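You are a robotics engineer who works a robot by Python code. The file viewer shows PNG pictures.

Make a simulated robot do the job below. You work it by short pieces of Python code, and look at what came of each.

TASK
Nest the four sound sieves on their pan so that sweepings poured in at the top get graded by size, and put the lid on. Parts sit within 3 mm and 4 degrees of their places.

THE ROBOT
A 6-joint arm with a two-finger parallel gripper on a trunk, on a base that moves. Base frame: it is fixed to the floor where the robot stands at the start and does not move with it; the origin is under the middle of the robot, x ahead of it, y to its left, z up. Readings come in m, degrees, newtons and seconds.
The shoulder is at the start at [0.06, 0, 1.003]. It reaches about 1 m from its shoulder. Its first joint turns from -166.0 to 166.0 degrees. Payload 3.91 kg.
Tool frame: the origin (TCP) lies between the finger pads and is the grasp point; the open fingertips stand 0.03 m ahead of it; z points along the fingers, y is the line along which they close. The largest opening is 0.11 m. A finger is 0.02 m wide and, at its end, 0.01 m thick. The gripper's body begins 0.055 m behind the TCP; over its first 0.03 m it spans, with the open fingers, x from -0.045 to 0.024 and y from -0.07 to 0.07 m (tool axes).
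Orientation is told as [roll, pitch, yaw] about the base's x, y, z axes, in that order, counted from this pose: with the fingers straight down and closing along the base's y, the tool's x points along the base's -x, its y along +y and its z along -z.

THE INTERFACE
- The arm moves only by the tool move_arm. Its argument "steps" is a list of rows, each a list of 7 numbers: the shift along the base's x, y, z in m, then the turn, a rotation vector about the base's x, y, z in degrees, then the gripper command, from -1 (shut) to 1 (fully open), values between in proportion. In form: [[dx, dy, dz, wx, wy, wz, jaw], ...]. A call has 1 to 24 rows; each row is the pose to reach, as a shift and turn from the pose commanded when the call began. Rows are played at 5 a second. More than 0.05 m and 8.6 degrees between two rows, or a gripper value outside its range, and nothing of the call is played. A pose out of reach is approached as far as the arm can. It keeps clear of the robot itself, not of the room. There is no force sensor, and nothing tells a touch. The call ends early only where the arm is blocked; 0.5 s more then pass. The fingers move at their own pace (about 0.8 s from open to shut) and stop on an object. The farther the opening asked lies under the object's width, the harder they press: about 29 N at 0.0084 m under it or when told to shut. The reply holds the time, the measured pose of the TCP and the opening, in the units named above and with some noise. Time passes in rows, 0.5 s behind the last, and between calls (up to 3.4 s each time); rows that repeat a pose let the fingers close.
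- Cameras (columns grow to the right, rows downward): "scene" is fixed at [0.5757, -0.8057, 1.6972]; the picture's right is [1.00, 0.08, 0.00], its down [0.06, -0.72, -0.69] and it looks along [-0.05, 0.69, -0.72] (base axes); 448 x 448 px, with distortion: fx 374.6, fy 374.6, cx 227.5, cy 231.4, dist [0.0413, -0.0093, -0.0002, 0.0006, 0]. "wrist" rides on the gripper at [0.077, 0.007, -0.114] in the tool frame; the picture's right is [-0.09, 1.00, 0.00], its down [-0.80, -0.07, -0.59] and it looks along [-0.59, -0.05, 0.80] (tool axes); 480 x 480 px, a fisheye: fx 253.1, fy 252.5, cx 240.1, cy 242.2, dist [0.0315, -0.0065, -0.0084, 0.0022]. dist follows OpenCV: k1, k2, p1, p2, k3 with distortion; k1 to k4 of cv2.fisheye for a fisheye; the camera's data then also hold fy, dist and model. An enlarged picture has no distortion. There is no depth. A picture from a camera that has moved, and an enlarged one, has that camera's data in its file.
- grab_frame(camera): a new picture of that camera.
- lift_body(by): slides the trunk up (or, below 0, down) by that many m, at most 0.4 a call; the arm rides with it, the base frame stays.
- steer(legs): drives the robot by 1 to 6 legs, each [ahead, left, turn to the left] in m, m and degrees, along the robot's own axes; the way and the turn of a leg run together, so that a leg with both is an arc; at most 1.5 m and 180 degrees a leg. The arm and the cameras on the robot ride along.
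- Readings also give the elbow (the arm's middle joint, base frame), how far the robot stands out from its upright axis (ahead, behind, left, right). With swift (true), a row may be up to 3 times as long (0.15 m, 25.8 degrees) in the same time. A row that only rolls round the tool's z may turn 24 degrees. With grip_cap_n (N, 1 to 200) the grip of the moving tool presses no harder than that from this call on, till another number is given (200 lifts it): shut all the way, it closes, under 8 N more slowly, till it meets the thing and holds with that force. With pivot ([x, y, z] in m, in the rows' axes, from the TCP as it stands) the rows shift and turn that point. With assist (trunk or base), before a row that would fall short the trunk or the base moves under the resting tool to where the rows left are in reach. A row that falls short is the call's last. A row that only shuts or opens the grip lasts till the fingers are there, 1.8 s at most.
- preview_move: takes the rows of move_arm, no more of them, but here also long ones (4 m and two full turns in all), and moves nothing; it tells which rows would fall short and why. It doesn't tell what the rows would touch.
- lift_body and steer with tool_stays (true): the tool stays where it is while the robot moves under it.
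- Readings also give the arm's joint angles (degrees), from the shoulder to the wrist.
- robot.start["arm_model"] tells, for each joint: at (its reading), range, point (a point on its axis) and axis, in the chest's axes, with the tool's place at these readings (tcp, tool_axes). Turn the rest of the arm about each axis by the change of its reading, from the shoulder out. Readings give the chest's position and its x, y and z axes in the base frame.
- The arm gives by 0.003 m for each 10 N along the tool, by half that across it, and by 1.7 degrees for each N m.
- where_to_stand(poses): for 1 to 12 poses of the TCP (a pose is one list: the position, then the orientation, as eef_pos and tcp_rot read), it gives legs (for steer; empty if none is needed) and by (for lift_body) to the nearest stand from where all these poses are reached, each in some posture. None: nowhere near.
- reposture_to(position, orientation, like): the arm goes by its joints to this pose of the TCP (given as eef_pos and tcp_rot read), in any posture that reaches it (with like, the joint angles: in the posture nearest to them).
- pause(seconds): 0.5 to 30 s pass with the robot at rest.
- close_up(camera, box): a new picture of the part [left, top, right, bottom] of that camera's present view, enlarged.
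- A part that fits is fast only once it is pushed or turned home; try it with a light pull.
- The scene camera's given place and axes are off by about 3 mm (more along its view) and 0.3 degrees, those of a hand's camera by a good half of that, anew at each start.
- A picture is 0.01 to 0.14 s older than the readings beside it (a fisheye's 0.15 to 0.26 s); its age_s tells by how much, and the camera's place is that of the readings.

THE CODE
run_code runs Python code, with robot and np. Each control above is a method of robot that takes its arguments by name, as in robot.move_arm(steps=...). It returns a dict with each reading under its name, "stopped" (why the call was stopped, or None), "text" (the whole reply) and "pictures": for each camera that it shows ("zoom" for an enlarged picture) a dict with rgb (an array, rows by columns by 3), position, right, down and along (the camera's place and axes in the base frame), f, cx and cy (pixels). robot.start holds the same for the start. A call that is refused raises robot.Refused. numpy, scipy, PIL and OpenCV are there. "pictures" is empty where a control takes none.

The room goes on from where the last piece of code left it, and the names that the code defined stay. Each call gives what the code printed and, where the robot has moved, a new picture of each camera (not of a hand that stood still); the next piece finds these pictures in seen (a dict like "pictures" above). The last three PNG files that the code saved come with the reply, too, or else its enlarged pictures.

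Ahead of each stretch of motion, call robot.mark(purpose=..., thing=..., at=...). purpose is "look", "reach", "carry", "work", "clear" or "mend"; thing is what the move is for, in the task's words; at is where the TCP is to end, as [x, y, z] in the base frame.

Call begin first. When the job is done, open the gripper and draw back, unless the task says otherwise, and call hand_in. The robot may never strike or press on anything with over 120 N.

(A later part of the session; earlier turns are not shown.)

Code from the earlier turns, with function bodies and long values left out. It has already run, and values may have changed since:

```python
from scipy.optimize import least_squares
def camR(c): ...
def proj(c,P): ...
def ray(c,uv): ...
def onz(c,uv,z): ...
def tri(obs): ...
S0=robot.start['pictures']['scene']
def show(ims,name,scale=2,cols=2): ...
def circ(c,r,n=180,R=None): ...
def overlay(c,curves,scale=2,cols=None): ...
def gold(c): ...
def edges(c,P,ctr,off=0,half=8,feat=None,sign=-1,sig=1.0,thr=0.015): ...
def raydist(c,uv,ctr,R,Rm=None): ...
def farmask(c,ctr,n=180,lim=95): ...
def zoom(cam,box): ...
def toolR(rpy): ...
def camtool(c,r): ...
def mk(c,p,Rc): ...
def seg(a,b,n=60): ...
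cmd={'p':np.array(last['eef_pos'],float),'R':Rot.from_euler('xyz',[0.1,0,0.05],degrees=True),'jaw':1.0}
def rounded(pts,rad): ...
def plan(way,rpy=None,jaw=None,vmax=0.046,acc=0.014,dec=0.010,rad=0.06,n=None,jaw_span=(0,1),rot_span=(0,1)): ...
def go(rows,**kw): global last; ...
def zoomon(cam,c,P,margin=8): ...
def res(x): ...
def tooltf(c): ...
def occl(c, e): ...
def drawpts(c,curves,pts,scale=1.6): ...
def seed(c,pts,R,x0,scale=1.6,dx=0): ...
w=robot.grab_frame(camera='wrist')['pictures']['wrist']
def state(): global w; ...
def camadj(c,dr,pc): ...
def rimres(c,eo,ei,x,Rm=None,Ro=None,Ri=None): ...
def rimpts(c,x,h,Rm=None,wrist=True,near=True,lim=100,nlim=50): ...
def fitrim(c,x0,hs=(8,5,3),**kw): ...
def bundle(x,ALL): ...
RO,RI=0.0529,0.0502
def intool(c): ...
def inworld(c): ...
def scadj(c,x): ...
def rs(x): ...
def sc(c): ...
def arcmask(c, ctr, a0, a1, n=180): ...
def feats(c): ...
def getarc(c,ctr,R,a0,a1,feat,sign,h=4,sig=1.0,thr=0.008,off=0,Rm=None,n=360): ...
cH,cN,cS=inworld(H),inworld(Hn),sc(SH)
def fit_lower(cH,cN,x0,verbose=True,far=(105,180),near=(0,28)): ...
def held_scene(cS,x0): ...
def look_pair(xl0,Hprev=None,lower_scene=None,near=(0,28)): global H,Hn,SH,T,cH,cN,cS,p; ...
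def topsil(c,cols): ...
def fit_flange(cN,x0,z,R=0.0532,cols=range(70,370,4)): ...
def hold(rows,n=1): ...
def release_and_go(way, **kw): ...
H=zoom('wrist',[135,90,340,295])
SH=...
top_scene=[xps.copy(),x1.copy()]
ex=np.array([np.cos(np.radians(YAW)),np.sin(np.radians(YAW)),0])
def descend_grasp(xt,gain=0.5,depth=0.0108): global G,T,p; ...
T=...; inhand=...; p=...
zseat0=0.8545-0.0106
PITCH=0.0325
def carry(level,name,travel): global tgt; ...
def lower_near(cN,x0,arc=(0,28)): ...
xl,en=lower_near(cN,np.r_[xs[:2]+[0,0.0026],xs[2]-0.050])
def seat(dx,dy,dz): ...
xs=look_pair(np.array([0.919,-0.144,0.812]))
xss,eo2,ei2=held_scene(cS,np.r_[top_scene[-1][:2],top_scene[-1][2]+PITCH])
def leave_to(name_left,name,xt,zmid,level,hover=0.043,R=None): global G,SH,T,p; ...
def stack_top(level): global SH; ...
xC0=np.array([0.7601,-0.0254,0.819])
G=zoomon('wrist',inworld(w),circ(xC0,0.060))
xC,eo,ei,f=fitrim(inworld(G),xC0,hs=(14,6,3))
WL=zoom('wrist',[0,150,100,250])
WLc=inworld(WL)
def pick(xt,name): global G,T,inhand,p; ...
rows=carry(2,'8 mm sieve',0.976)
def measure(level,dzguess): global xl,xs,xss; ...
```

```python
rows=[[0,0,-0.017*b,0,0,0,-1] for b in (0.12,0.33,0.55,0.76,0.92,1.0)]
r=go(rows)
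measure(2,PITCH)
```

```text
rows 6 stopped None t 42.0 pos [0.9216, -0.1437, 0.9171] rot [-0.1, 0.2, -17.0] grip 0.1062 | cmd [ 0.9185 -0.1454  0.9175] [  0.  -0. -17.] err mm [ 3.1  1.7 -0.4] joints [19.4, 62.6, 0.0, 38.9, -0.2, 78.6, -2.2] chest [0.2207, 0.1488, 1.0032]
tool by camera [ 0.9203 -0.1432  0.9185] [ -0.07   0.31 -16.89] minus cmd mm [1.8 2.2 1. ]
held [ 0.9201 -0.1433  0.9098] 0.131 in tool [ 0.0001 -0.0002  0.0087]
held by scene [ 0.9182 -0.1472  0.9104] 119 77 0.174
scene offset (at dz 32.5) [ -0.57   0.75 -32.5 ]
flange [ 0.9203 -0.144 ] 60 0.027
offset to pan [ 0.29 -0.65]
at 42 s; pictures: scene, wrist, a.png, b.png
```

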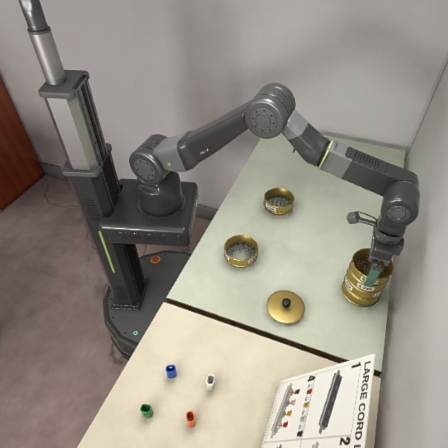

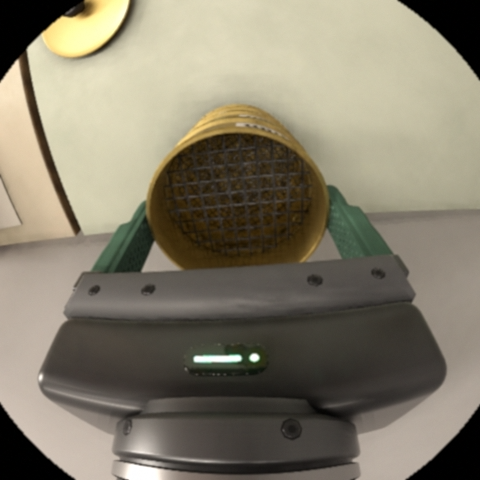

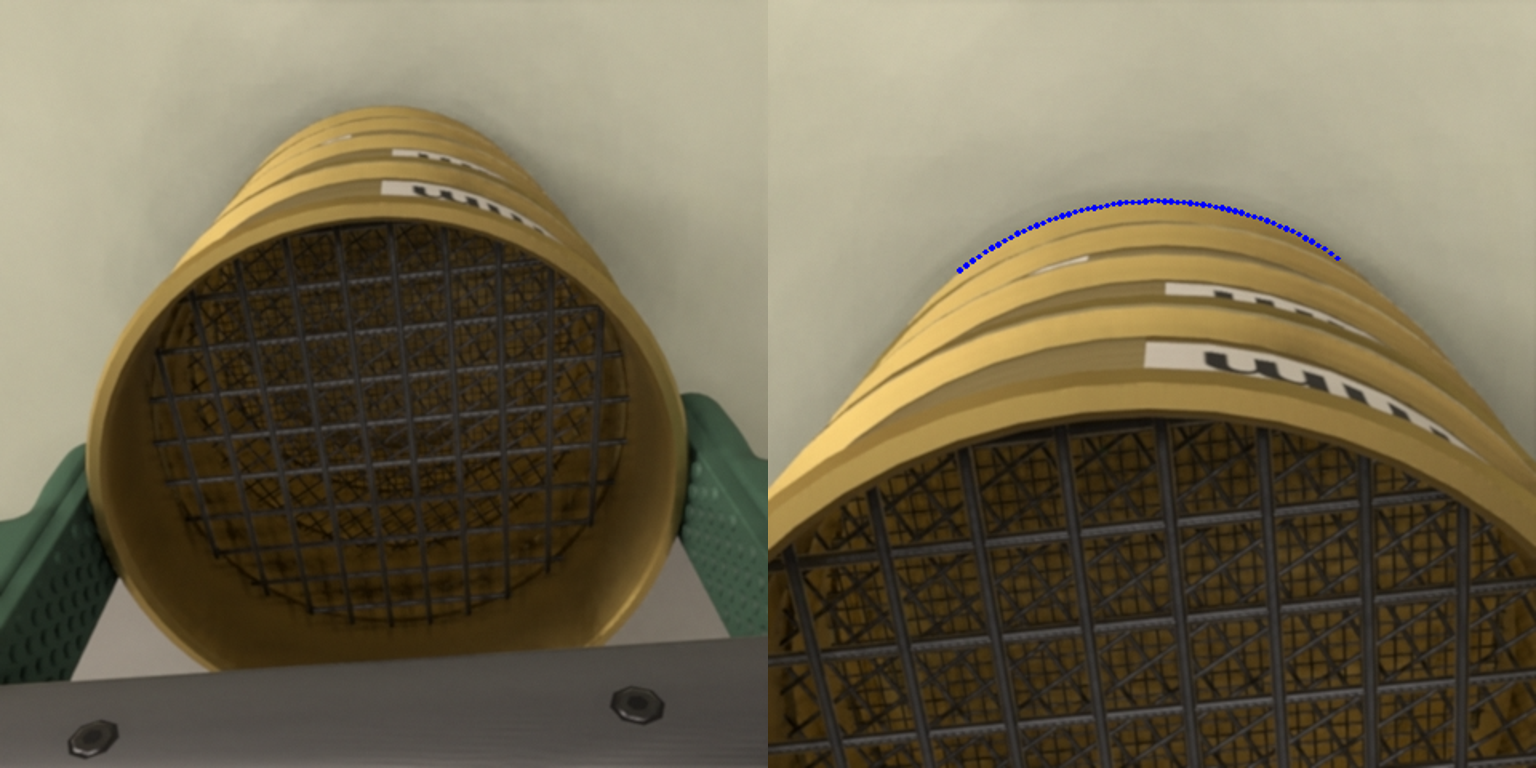

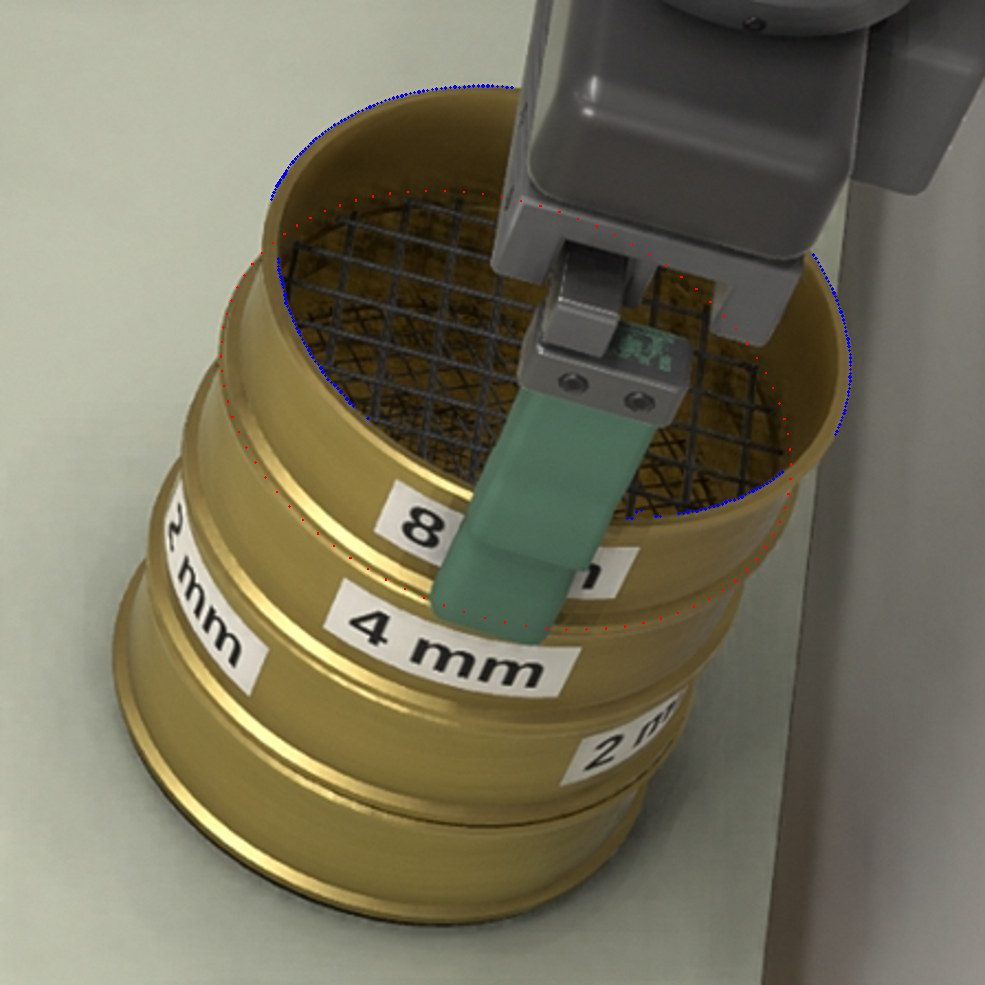

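```python
xB0=np.array([0.6880,0.2092,0.8185])
leave_to('8 mm sieve','12 mm sieve',xB0,0.925,2)
G=zoomon('wrist',inworld(w),circ(xB0,0.060))
xB,eo,ei,f=fitrim(inworld(G),xB0,hs=(14,6,3)); print(xB,len(eo),len(ei),np.std(f),'in tool',(xB-p)@T)
stack_top(2)
show([drawpts(inworld(G),[circ(xB,RO)],[eo,ei],2)],'a.png',1); show([SH['rgb']],'b.png',2)
```

```text
rows 1 stopped None t 42.6 pos [0.9216, -0.1436, 0.9171] rot [0.0, 0.3, -17.0] grip 0.1101 | cmd [ 0.9185 -0.1454  0.9175] [  0.  -0. -17.] err mm [ 3.1  1.8 -0.4] joints [19.4, 62.7, 0.0, 38.8, -0.1, 78.7, -2.2] chest [0.2206, 0.1489, 1.0032]
tool by camera [ 0.9202 -0.1431  0.9184] [ -0.06   0.36 -16.89] minus cmd mm [1.7 2.3 1. ]
released, in tool [ 0.0003 -0.0002  0.0088] change [0.07 0.06 0.27]
dist/z [(0.0, 0.923), (0.0, 0.938), (0.003, 0.962), (0.032, 0.975), (0.075, 0.97), (0.12, 0.964), (0.165, 0.958), (0.21, 0.952), (0.254, 0.947), (0.299, 0.941), (0.343, 0.935), (0.38, 0.929), (0.406, 0.914), (0.418, 0.893), (0.422, 0.876), (0.422, 0.865), (0.423, 0.861), (0.423, 0.861)]
rows 18 stopped None t 47.0 pos [0.6889, 0.2089, 0.8637] rot [-0.1, 0.3, -17.0] grip 0.1101 | cmd [0.6864 0.2077 0.8615] [  0.  -0. -17.] err mm [2.5 1.2 2.2] joints [-17.0, 36.9, 0.0, 103.4, 0.1, 40.0, 34.1] chest [0.2198, 0.15, 1.002]
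tool by camera [0.6889 0.2098 0.8627] [ -0.1    0.22 -16.93] minus cmd mm [2.5 2.1 1.2]
[0.68839926 0.20705708 0.81884921] 91 46 0.13020423517151128 in tool [-0.0004768  -0.00269606  0.04387565]
held by scene [ 0.9181 -0.1472  0.9104] 190 136 0.105
at 47 s; pictures: scene, wrist, a.png, b.png
```

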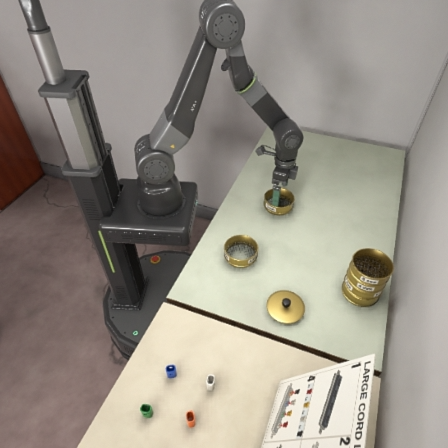

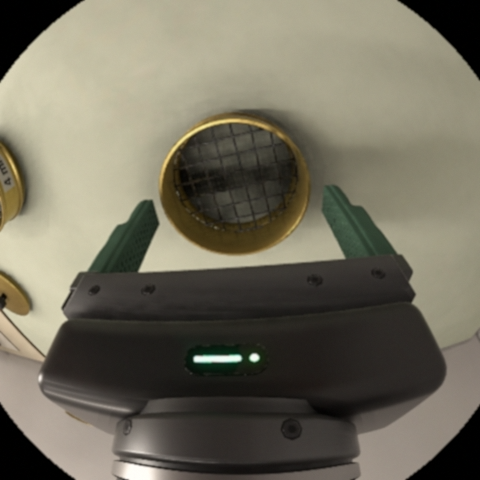

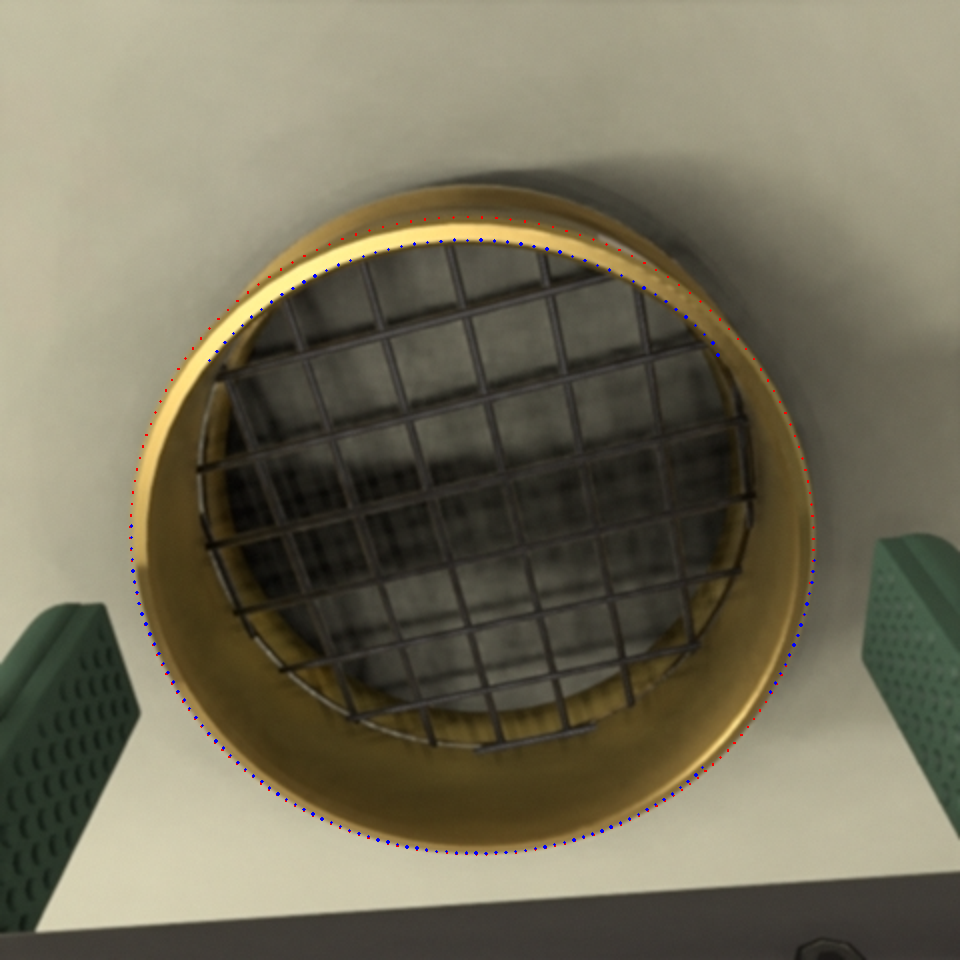

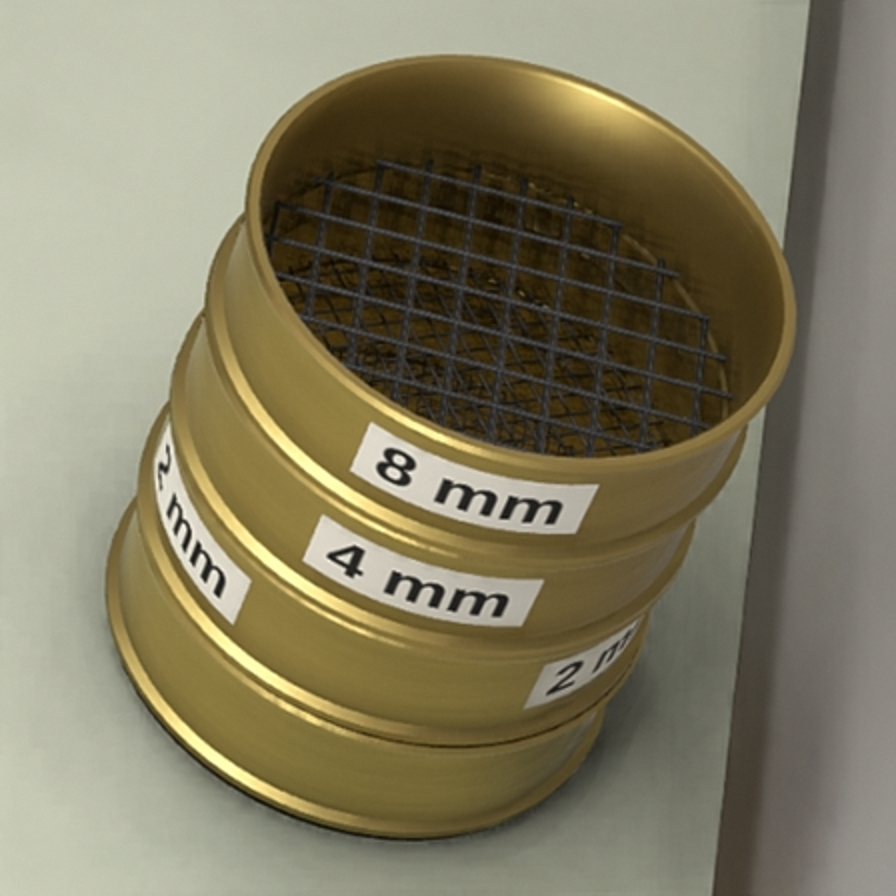

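```python
robot.mark(purpose='reach',thing='12 mm sieve',at=[0.6884,0.2071,0.830])
q=descend_grasp(xB,gain=0.78)
assert abs(q[1])<0.0021 and abs(q[2]-0.0108)<0.003 and abs(q[0])<0.004
r=go([[0,0,0,0,0,0,-1.0]]); p,T=state()
G=zoom('wrist',[135,90,340,295]); x,eo,ei,f=fitrim(inworld(G),p+T@q,hs=(8,5,3),lim=115); inhand=(x-p)@T; print('in hand',inhand.round(4),np.std(f))
show([G['rgb']],'a.png',1.6)
```

```text
correction mm [ 0.05 -2.19  0.  ] -0.033075654064855256
rows 6 stopped None t 48.5 pos [0.689, 0.2061, 0.8283] rot [-0.1, 0.3, -17.0] grip 0.1101 | cmd [0.6864 0.2055 0.8284] [  0.  -0. -17.] err mm [ 2.5  0.6 -0.1] joints [-16.7, 41.3, 0.0, 104.2, 0.0, 34.8, 33.8] chest [0.2198, 0.1501, 1.002]
tool by camera [0.6892 0.2064 0.829 ] [ -0.1    0.26 -16.91] minus cmd mm [2.8 0.9 0.5]
in tool [-0.0001 -0.      0.0103] 0.119
rows 1 stopped None t 49.9 pos [0.6889, 0.207, 0.828] rot [-0.1, 0.1, -16.9] grip 0.1048 | cmd [0.6864 0.2055 0.8284] [  0.  -0. -17.] err mm [ 2.4  1.5 -0.4] joints [-16.9, 41.2, 0.0, 104.5, 0.0, 34.3, 34.0] chest [0.2197, 0.1501, 1.002]
tool by camera [0.6886 0.2062 0.8297] [ -0.02  -0.17 -16.95] minus cmd mm [2.1 0.7 1.3]
in hand [-0.0005 -0.0002  0.0098] 0.12058136220751621
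at 50 s; pictures: scene, wrist, a.png
```

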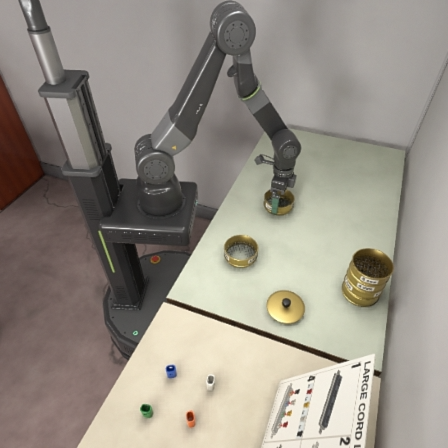

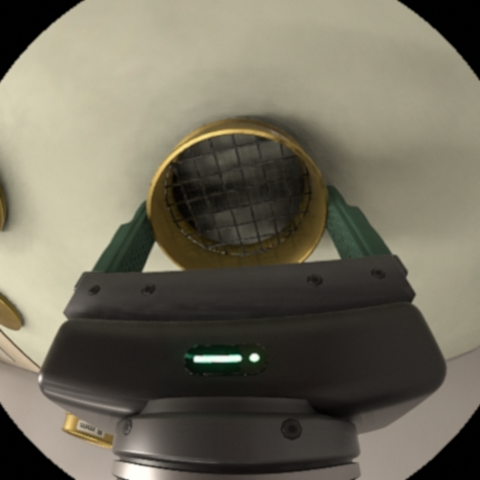

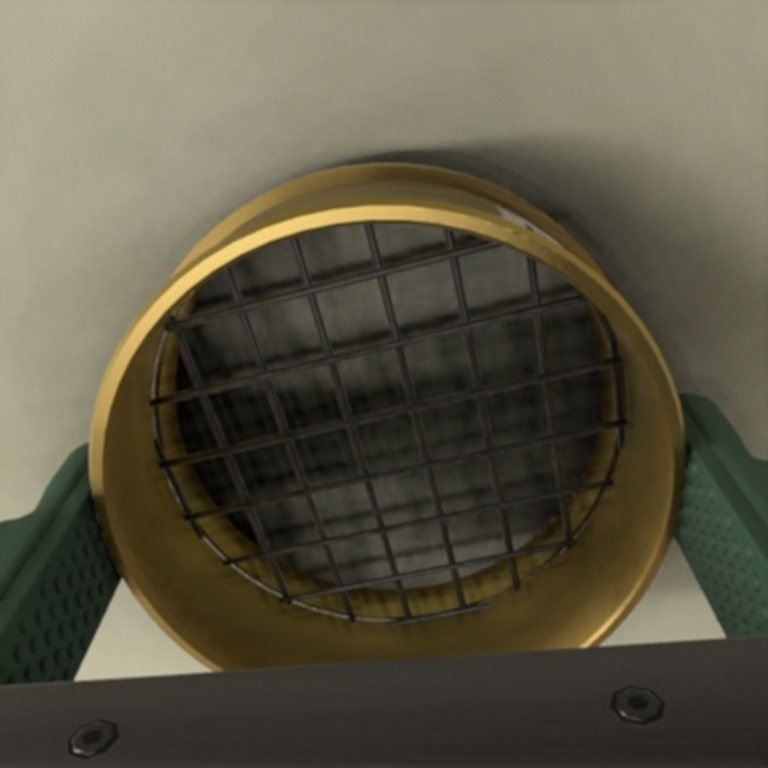

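```python
centre_cmd=np.array([0.9183,-0.1451])
tgt=np.r_[centre_cmd+inhand[0]*ex[:2],zseat0+3*PITCH+inhand[2]]
robot.mark(purpose='carry',thing='12 mm sieve',at=[float(v) for v in (tgt+[0.002,0.002,0.0005]).round(4)])
p0=cmd['p'].copy(); u=(p0[:2]-tgt[:2])/np.linalg.norm(p0[:2]-tgt[:2])
rows=hold(plan([p0+[0,0,0.06],np.r_[tgt[:2]+u*0.19,1.003],np.r_[tgt[:2],1.008],tgt+[0,0,0.017]],rad=[0.045,0.08,0.045],acc=0.010,dec=0.005))
P=p0+np.array(rows)[:,:3]; print([(round(float(np.linalg.norm(a[:2]-tgt[:2])),3),round(float(a[2]),3)) for a in P])
pv=robot.preview_move(steps=rows); print(pv['text']); assert 'every row is in reach' in pv['text']
r=go(rows)
measure(3,PITCH+0.017)
```

```text
[(0.42, 0.834), (0.42, 0.848), (0.416, 0.87), (0.398, 0.897), (0.362, 0.917), (0.323, 0.937), (0.284, 0.956), (0.245, 0.975), (0.204, 0.99), (0.163, 1.0), (0.124, 1.004), (0.09, 1.006), (0.06, 1.006), (0.035, 1.007), (0.015, 1.001), (0.004, 0.989), (0.001, 0.978), (0.0, 0.971), (0.0, 0.968), (0.0, 0.968)]
every row is in reach
rows 20 stopped None t 54.7 pos [0.9204, -0.143, 0.969] rot [-0.1, 0.1, -16.9] grip 0.1048 | cmd [ 0.9179 -0.145   0.9682] [  0.  -0. -17.] err mm [2.5 2.  0.8] joints [19.4, 59.9, 0.0, 36.0, 0.0, 84.0, -2.3] chest [0.2205, 0.1484, 1.0034]
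tool by camera [ 0.9192 -0.1437  0.9696] [ -0.04  -0.05 -16.91] minus cmd mm [1.3 1.2 1.4]
held [ 0.9196 -0.1441  0.9598] 0.12 in tool [-0.0005 -0.0002  0.0097]
held by scene [ 0.918  -0.147   0.9599] 117 78 0.135
scene offset (at dz 49.5) [  0.09  -0.24 -49.5 ]
flange [ 0.9196 -0.1445] 60 0.05
offset to pan [ 0.08 -0.45]
lower rim [ 0.9197 -0.143   0.9103] 26 0.039
offset to lower rim [  0.16   1.1  -49.5 ]
at 55 s; pictures: scene, wrist, a.png, b.png
```

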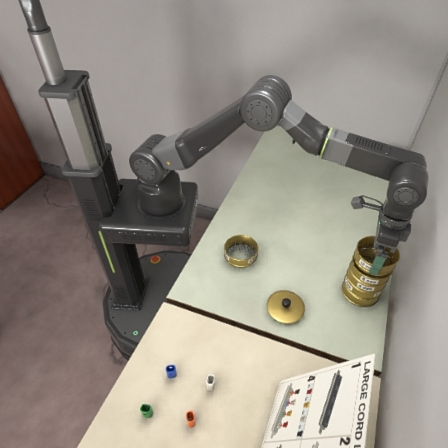

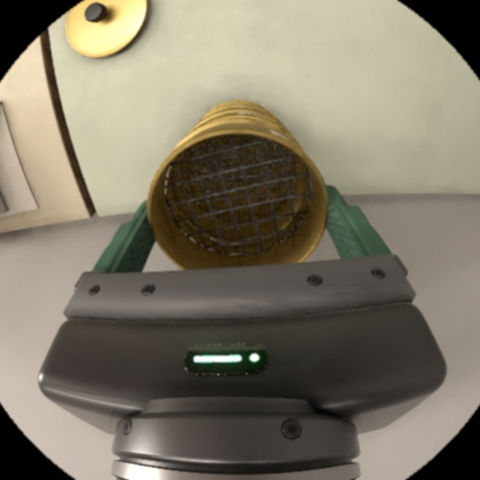

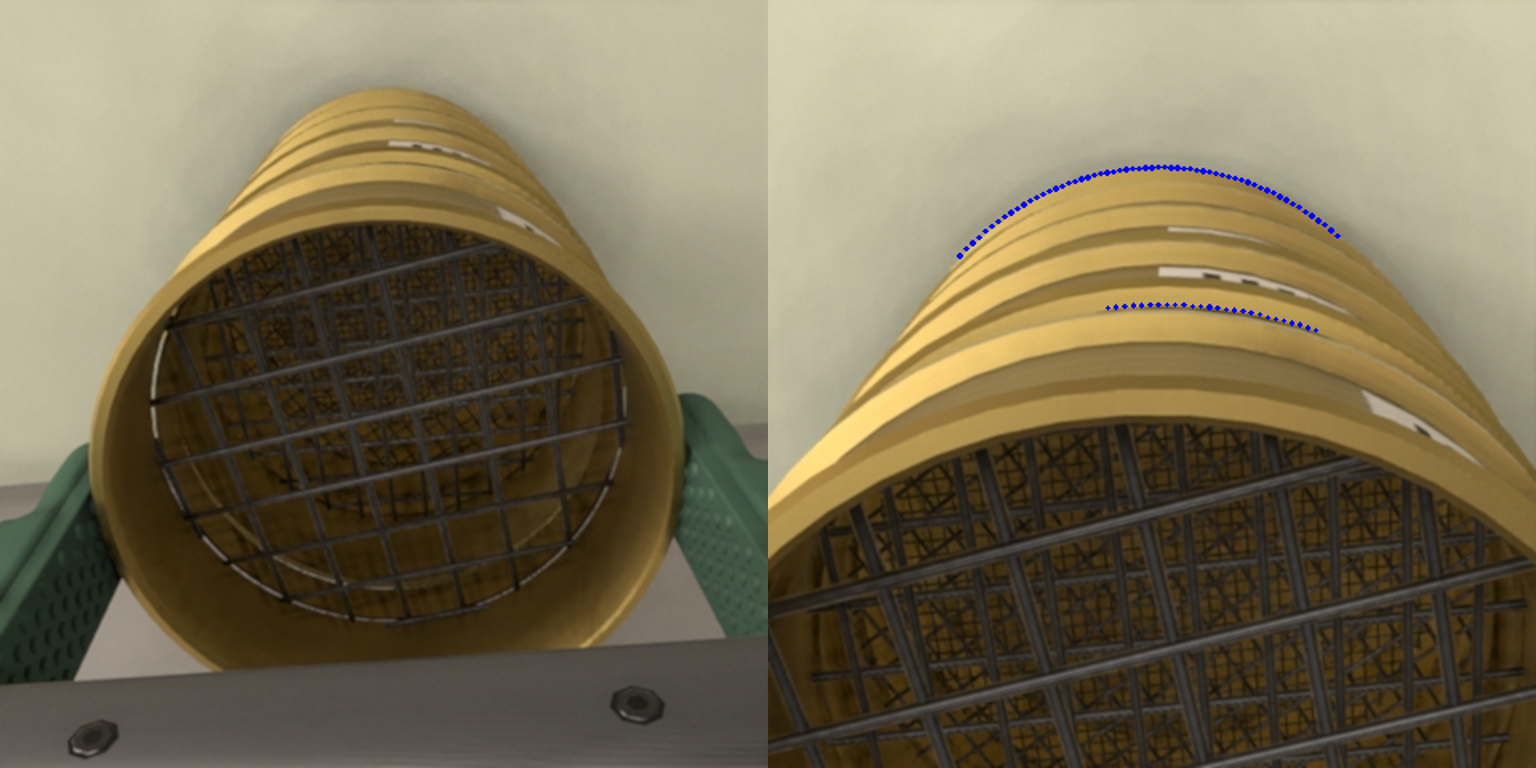

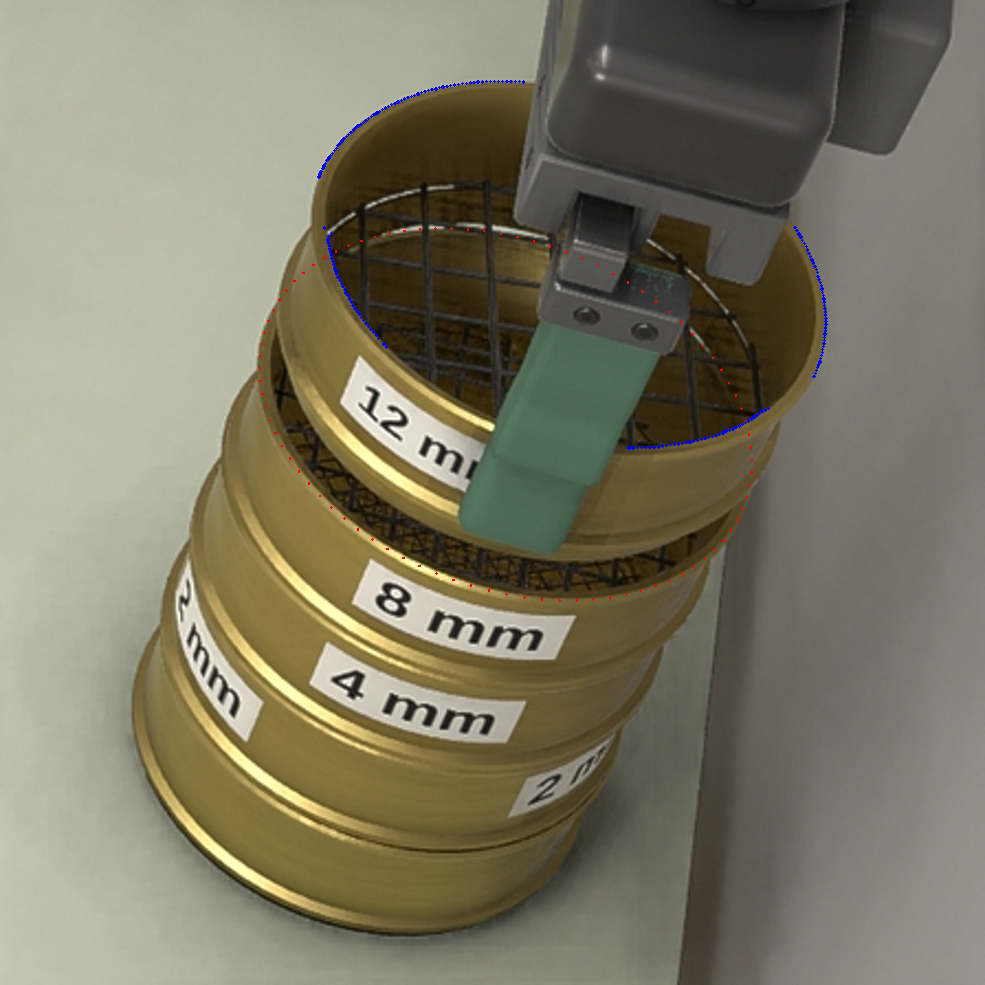

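```python
rows=[[0,0,-0.0172*b,0,0,0,-1] for b in (0.12,0.33,0.55,0.76,0.92,1.0)]
r=go(rows)
measure(3,PITCH)
WL2=zoom('wrist',[45,0,150,70]); WL2c=inworld(WL2)
ZL=zoom('scene',[286-28,307-28,286+28,307+28])
show([WL2['rgb'],ZL['rgb']],'c.png',1.6)
```

```text
rows 6 stopped None t 56.2 pos [0.9191, -0.1432, 0.9515] rot [-0.1, 0.2, -16.9] grip 0.1048 | cmd [ 0.9179 -0.145   0.951 ] [  0.  -0. -17.] err mm [1.2 1.8 0.5] joints [19.5, 60.5, 0.0, 37.6, 0.0, 81.8, -2.3] chest [0.2206, 0.1484, 1.0034]
tool by camera [ 0.9187 -0.1431  0.9522] [ -0.03  -0.04 -16.94] minus cmd mm [0.9 1.8 1.2]
held [ 0.9192 -0.1435  0.9424] 0.123 in tool [-0.0005 -0.0002  0.0098]
held by scene [ 0.9167 -0.1472  0.9429] 118 82 0.116
scene offset (at dz 32.5) [  1.37  -0.03 -32.5 ]
flange [ 0.9203 -0.1448] 60 0.037
offset to pan [ 1.1  -1.31]
at 56 s; pictures: scene, wrist, a.png, b.png, c.png
```

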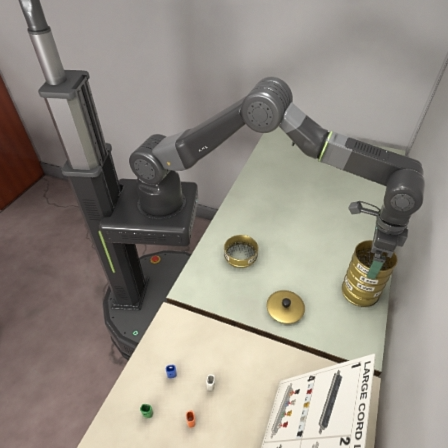

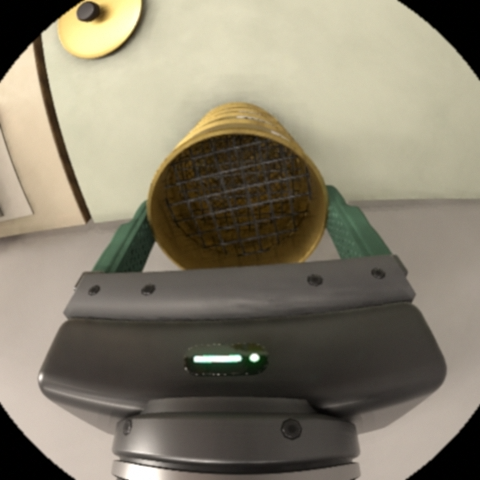

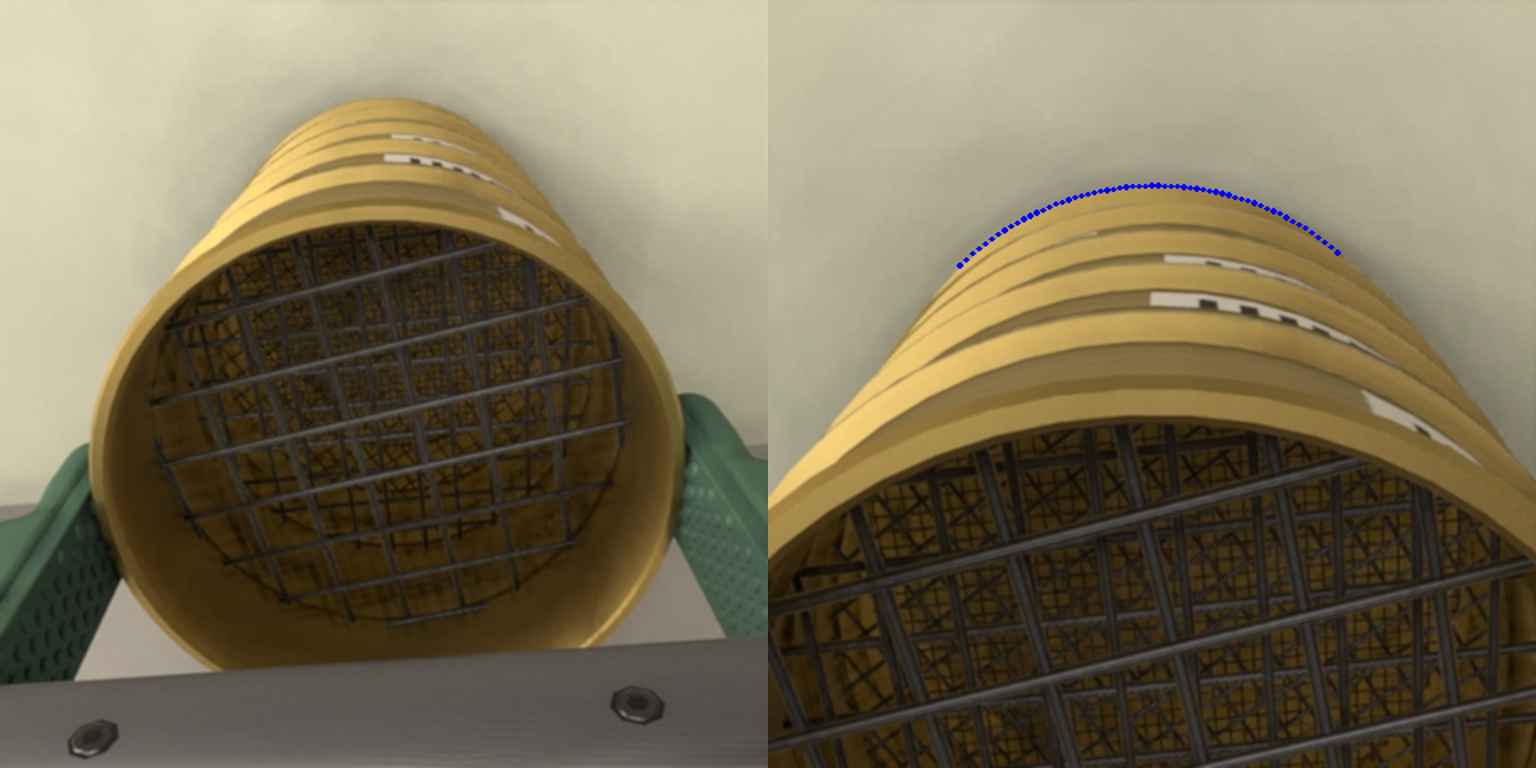

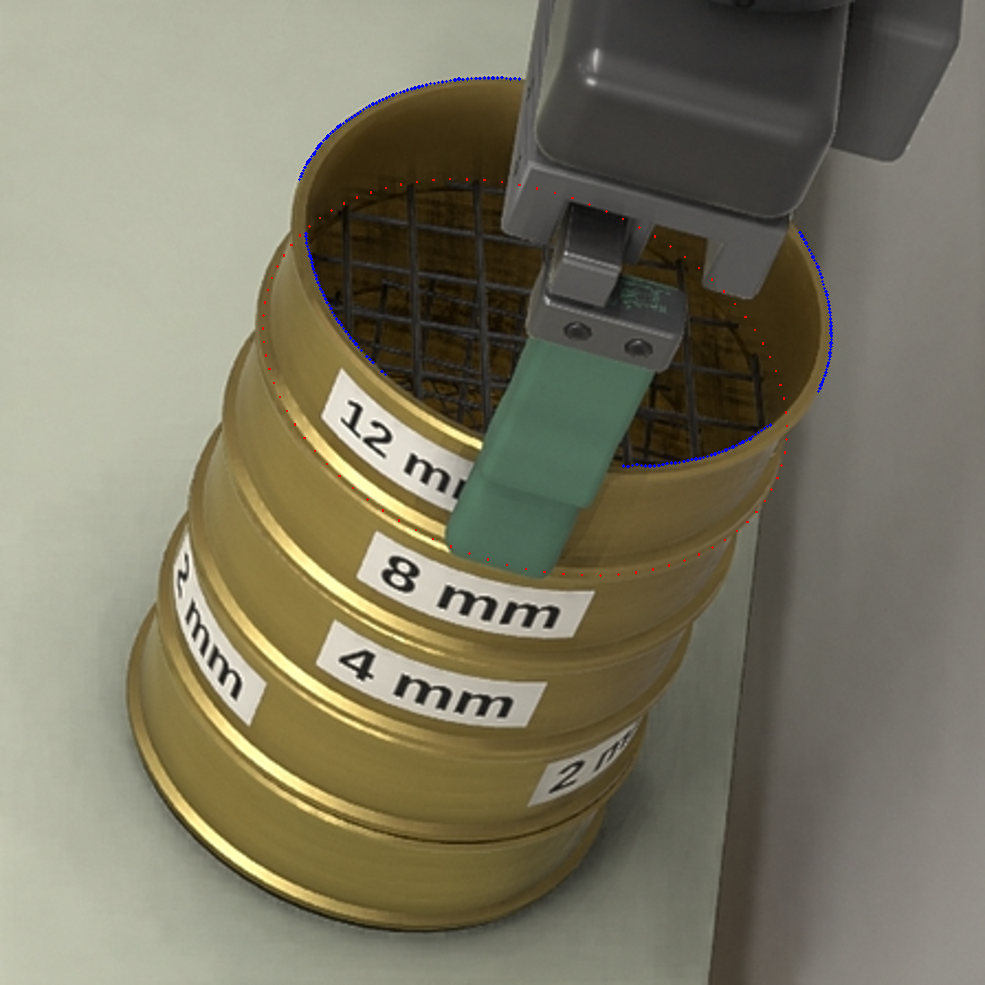

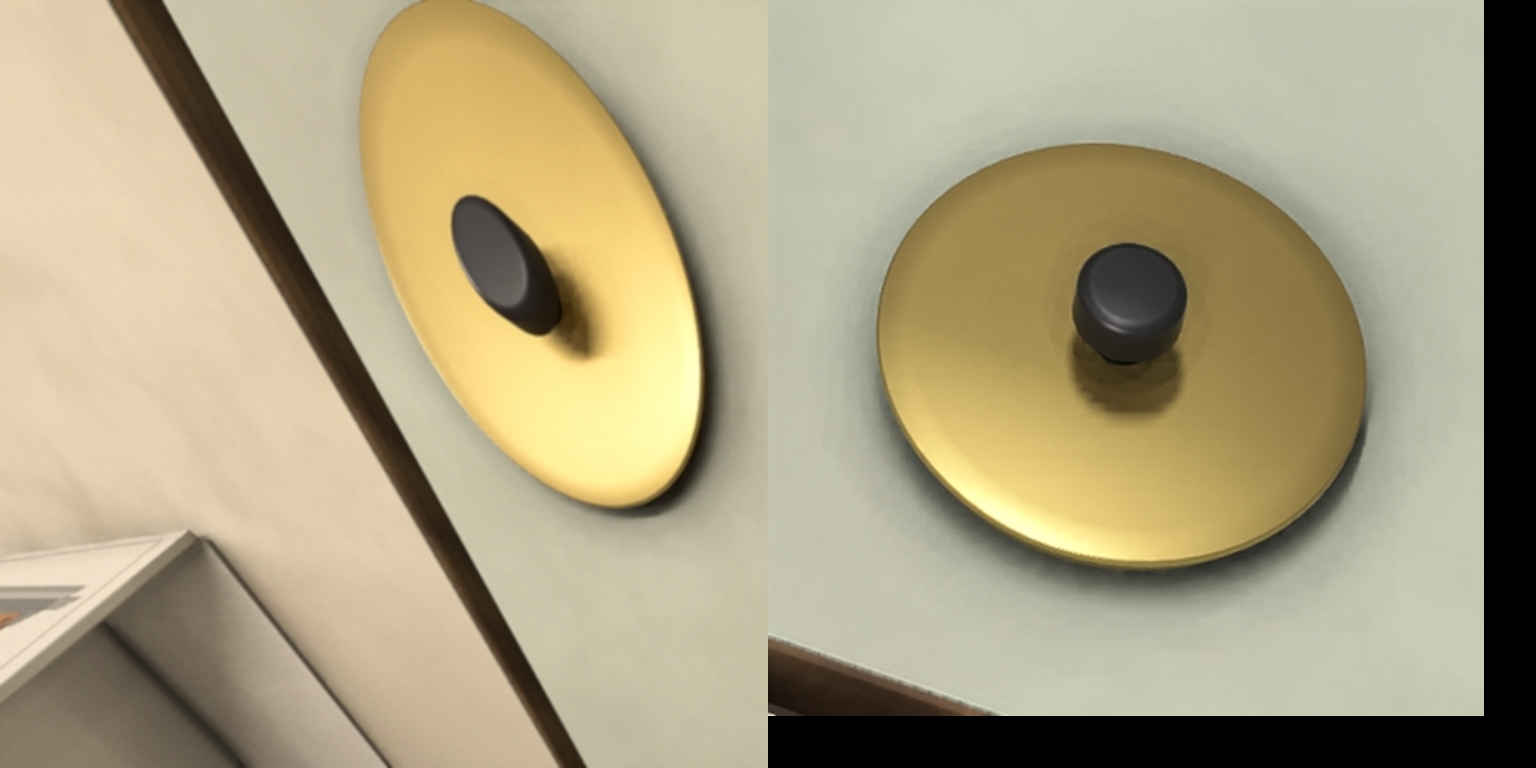

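```python
cZ=sc(ZL)
print('knob top',tri([(cZ,((1131-768)/1.6,288/1.6)),(WLc,((1097-768)/1.6,507/1.6)),(WL2c,(490/1.6,252/1.6))]))
def lid_edges(c,x,R,h,arc=(0,180)):
    F=feats(c)[0]; return getarc(c,x,R,arc[0],arc[1],F,-1,h=h,thr=0.02,n=180)
x=np.array([0.7015,-0.2125,0.789,0.053])
ptsL=[(901,320),(930,245),(1040,208),(1200,245),(1350,345),(1440,470),(1455,570),(1400,630),(1300,645),(1150,600),(1000,505),(925,400)]
ptsS=[(877,330),(910,225),(1000,160),(1100,143),(1250,190),(1340,285),(1366,380),(1320,490),(1230,550),(1120,565),(1000,530),(900,420)]
a=(np.array(ptsL)-[768,0])/1.6; b=(np.array(ptsS)-[768,0])/1.6
s=least_squares(lambda x:np.r_[raydist(WLc,a,x[:3],x[3]),raydist(cZ,b,x[:3],x[3])]*1e3,x); x=s.x; print(x,np.std(s.fun))
for h in (6,3):
    E=[(c,lid_edges(c,x[:3],x[3],h,(60,180))) for c in (WLc,cZ,WL2c)]
    s=least_squares(lambda x:np.concatenate([raydist(c,e,x[:3],x[3]) for c,e in E])*1e3,x,loss='soft_l1',f_scale=0.3); x=s.x; print(x,np.std(s.fun))
for c,e in E:
    s=least_squares(lambda v:raydist(c,e,np.r_[v[:2],x[2]],v[2])*1e3,[x[0],x[1],x[3]],loss='soft_l1',f_scale=0.2); print(s.x,len(e),np.std(s.fun))
xL=x.copy()
ims=[]
for c,e in E[:2]:
    s=least_squares(lambda v:raydist(c,e,np.r_[v[:2],x[2]],v[2])*1e3,[x[0],x[1],x[3]],loss='soft_l1',f_scale=0.2); m=s.x[:2]
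    ims.append(overlay(c,[circ(np.r_[m,x[2]],s.x[2]),circ(np.r_[m,0.817],0.012,40),circ(np.r_[m,0.805],0.012,40),circ(np.r_[m,0.793],0.006,30),circ(np.r_[m,0.777],0.048)],1.9))
show(ims,'a.png',1)
```

```text
knob top (array([ 0.69923001, -0.2198121 ,  0.81028269]), [np.float64(0.0009346703319869322), np.float64(0.001065408783671326), np.float64(0.0004062989191240752)])
[ 0.70014302 -0.21949584  0.78599932  0.05370032] 1.258398416620847
[ 0.69948196 -0.21990045  0.78616533  0.05391931] 0.781924930317899
[ 0.69934738 -0.21996907  0.78611155  0.05393937] 0.363103264831241
[ 0.70154851 -0.22017541  0.05367764] 39 0.03501020332425562
[ 0.69876904 -0.2192571   0.05356345] 90 0.06208488497296311
[ 0.69950947 -0.22019785  0.05370645] 108 0.05517955766908746
at 56 s; pictures: a.png
```

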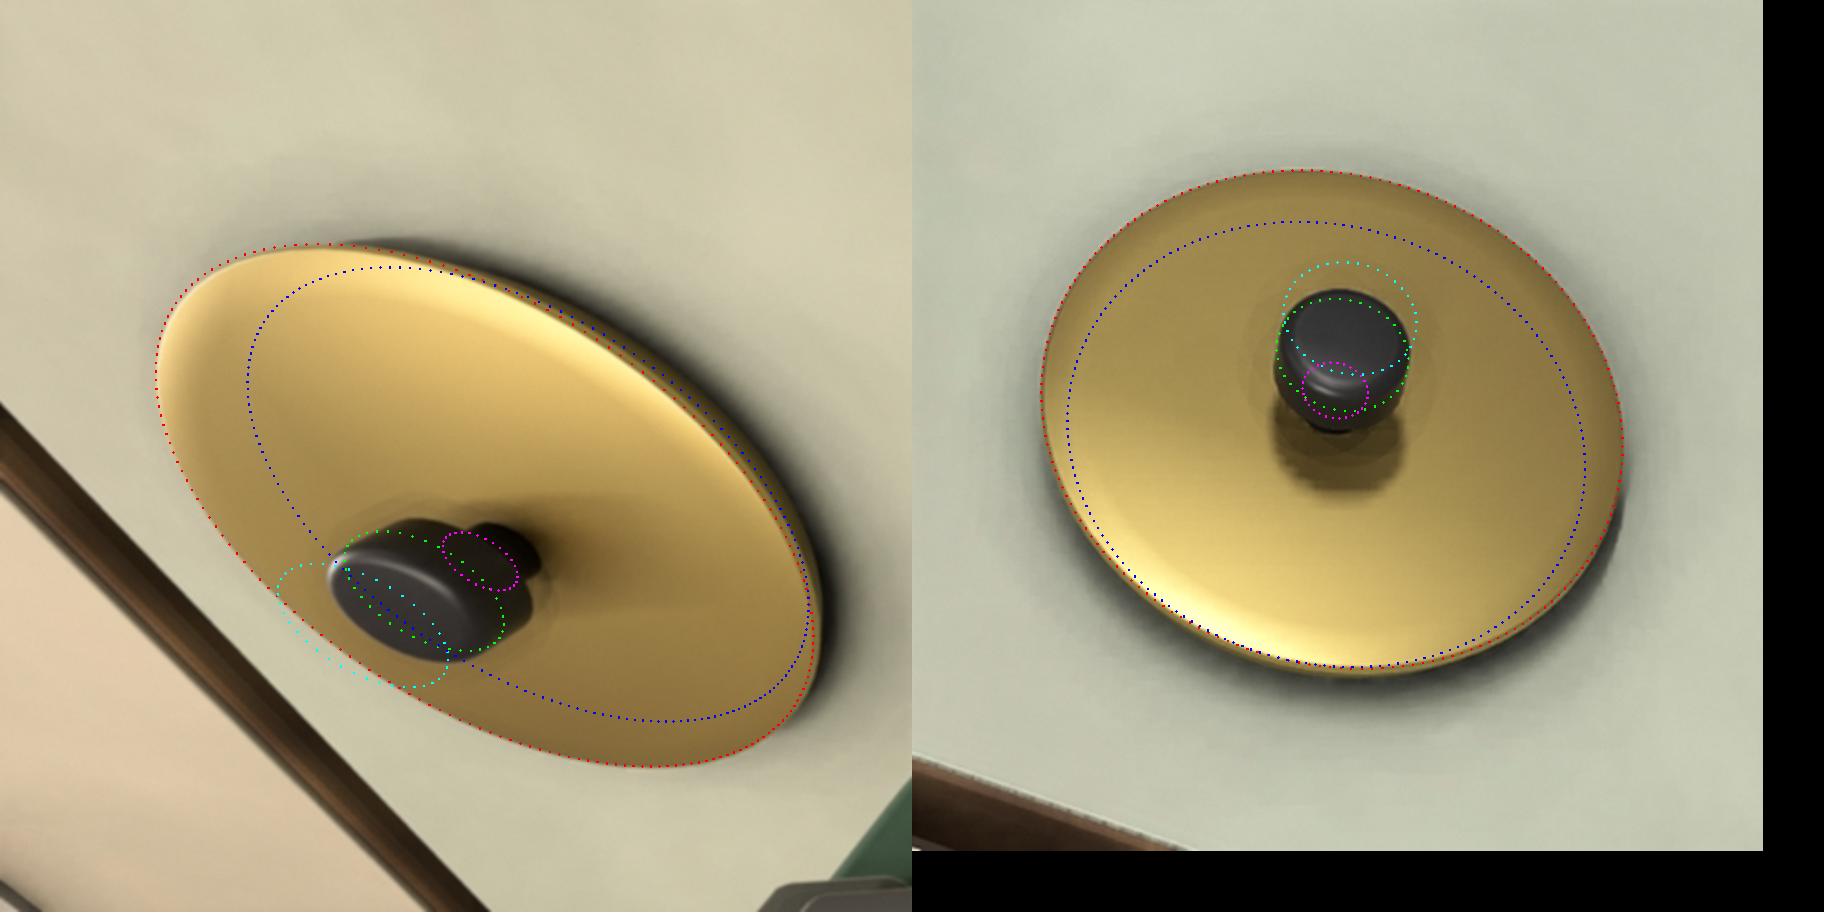

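```python
robot.mark(purpose='clear',thing='12 mm sieve',at=[0.920,-0.143,0.952])
q0=inhand.copy(); r=go([[0,0,0,0,0,0,1.0]]); p,T=state()
H=zoom('wrist',[135,90,340,295]); x,eo,ei,f=fitrim(inworld(H),p+T@q0,hs=(8,4,3),lim=115); q=(x-p)@T; print('released',q.round(4),((q-q0)*1e3).round(2))
assert abs(q[1])<0.0016
robot.mark(purpose='reach',thing='lid',at=[0.700,-0.220,0.825])
p0=cmd['p'].copy(); e=np.array([0.7000,-0.2200])-[0.0018,0.0012]
u=(e-p0[:2])/np.linalg.norm(e-p0[:2])
rows=hold(plan([p0+[0,0,0.060],np.r_[p0[:2]+u*0.13,1.004],np.r_[e,0.925],np.r_[e,0.8248]],rad=[0.032,0.05,0.05],jaw=0.0,jaw_span=(0.22,0.75),acc=0.010,dec=0.006))
P=p0+np.array(rows)[:,:3]; print([(round(float(np.linalg.norm(a[:2]-p0[:2])),3),round(float(a[2]),3),round(b[6],2)) for a,b in zip(P,rows)])
pv=robot.preview_move(steps=rows); print(pv['text']); assert 'every row is in reach' in pv['text']
r=go(rows); p,T=state()
G=zoom('wrist',[145,95,335,285]); cG=inworld(G)
x=xL[:3].copy()
for h in (14,6,3):
    e=lid_edges(cG,x,0.0537,h); e=e[~occl(cG,e)]
    s=least_squares(lambda v:raydist(cG,e,v,0.0537)*1e3,x,loss='soft_l1',f_scale=0.15); x=s.x
print('lid',x,len(e),np.std(s.fun),'in tool',(x-p)@T); xLn=x.copy()
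stack_top(3)
ZL2=zoom('scene',[286-30,300-30,286+30,300+30])
show([drawpts(cG,[circ(x,0.0537)],[e],1.6),overlay(sc(ZL2),[],1.6)],'a.png',1); show([SH['rgb']],'b.png',2)
```

```text
rows 1 stopped None t 57.0 pos [0.919, -0.1433, 0.9516] rot [0.0, 0.2, -16.9] grip 0.11 | cmd [ 0.9179 -0.145   0.951 ] [  0.  -0. -17.] err mm [1.1 1.7 0.6] joints [19.5, 60.5, 0.0, 37.5, 0.1, 81.9, -2.4] chest [0.2204, 0.1485, 1.0034]
tool by camera [ 0.9186 -0.1433  0.9522] [  0.    -0.01 -16.93] minus cmd mm [0.7 1.7 1.2]
released [-0.0005 -0.0001  0.0101] [-0.07  0.15  0.36]
[(0.0, 0.956, 1.0), (0.0, 0.971, 1.0), (0.003, 0.995, 1.0), (0.031, 1.009, 1.0), (0.074, 1.007, 0.84), (0.118, 1.0, 0.63), (0.159, 0.981, 0.41), (0.193, 0.955, 0.21), (0.218, 0.928, 0.03), (0.23, 0.898, 0.0), (0.233, 0.872, 0.0), (0.233, 0.852, 0.0), (0.233, 0.837, 0.0), (0.233, 0.828, 0.0), (0.233, 0.825, 0.0), (0.233, 0.825, 0.0)]
every row is in reach
rows 16 stopped None t 60.3 pos [0.7008, -0.2192, 0.8248] rot [0.0, 0.2, -16.8] grip 0.0546 | cmd [ 0.6982 -0.2212  0.8248] [  0.  -0. -17.] err mm [2.6 2.  0. ] joints [34.7, 52.9, 0.0, 77.5, -0.2, 49.7, -17.5] chest [0.22, 0.1483, 1.0029]
tool by camera [ 0.6987 -0.2197  0.8269] [ -0.12   0.08 -16.81] minus cmd mm [0.5 1.5 2.1]
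lid [ 0.7015107  -0.21910172  0.78666829] 118 0.0769150021585992 in tool [-0.00257066  0.00144856  0.04022733]
held by scene [ 0.9164 -0.1474  0.9429] 190 125 0.107
at 60 s; pictures: scene, wrist, a.png, b.png
```

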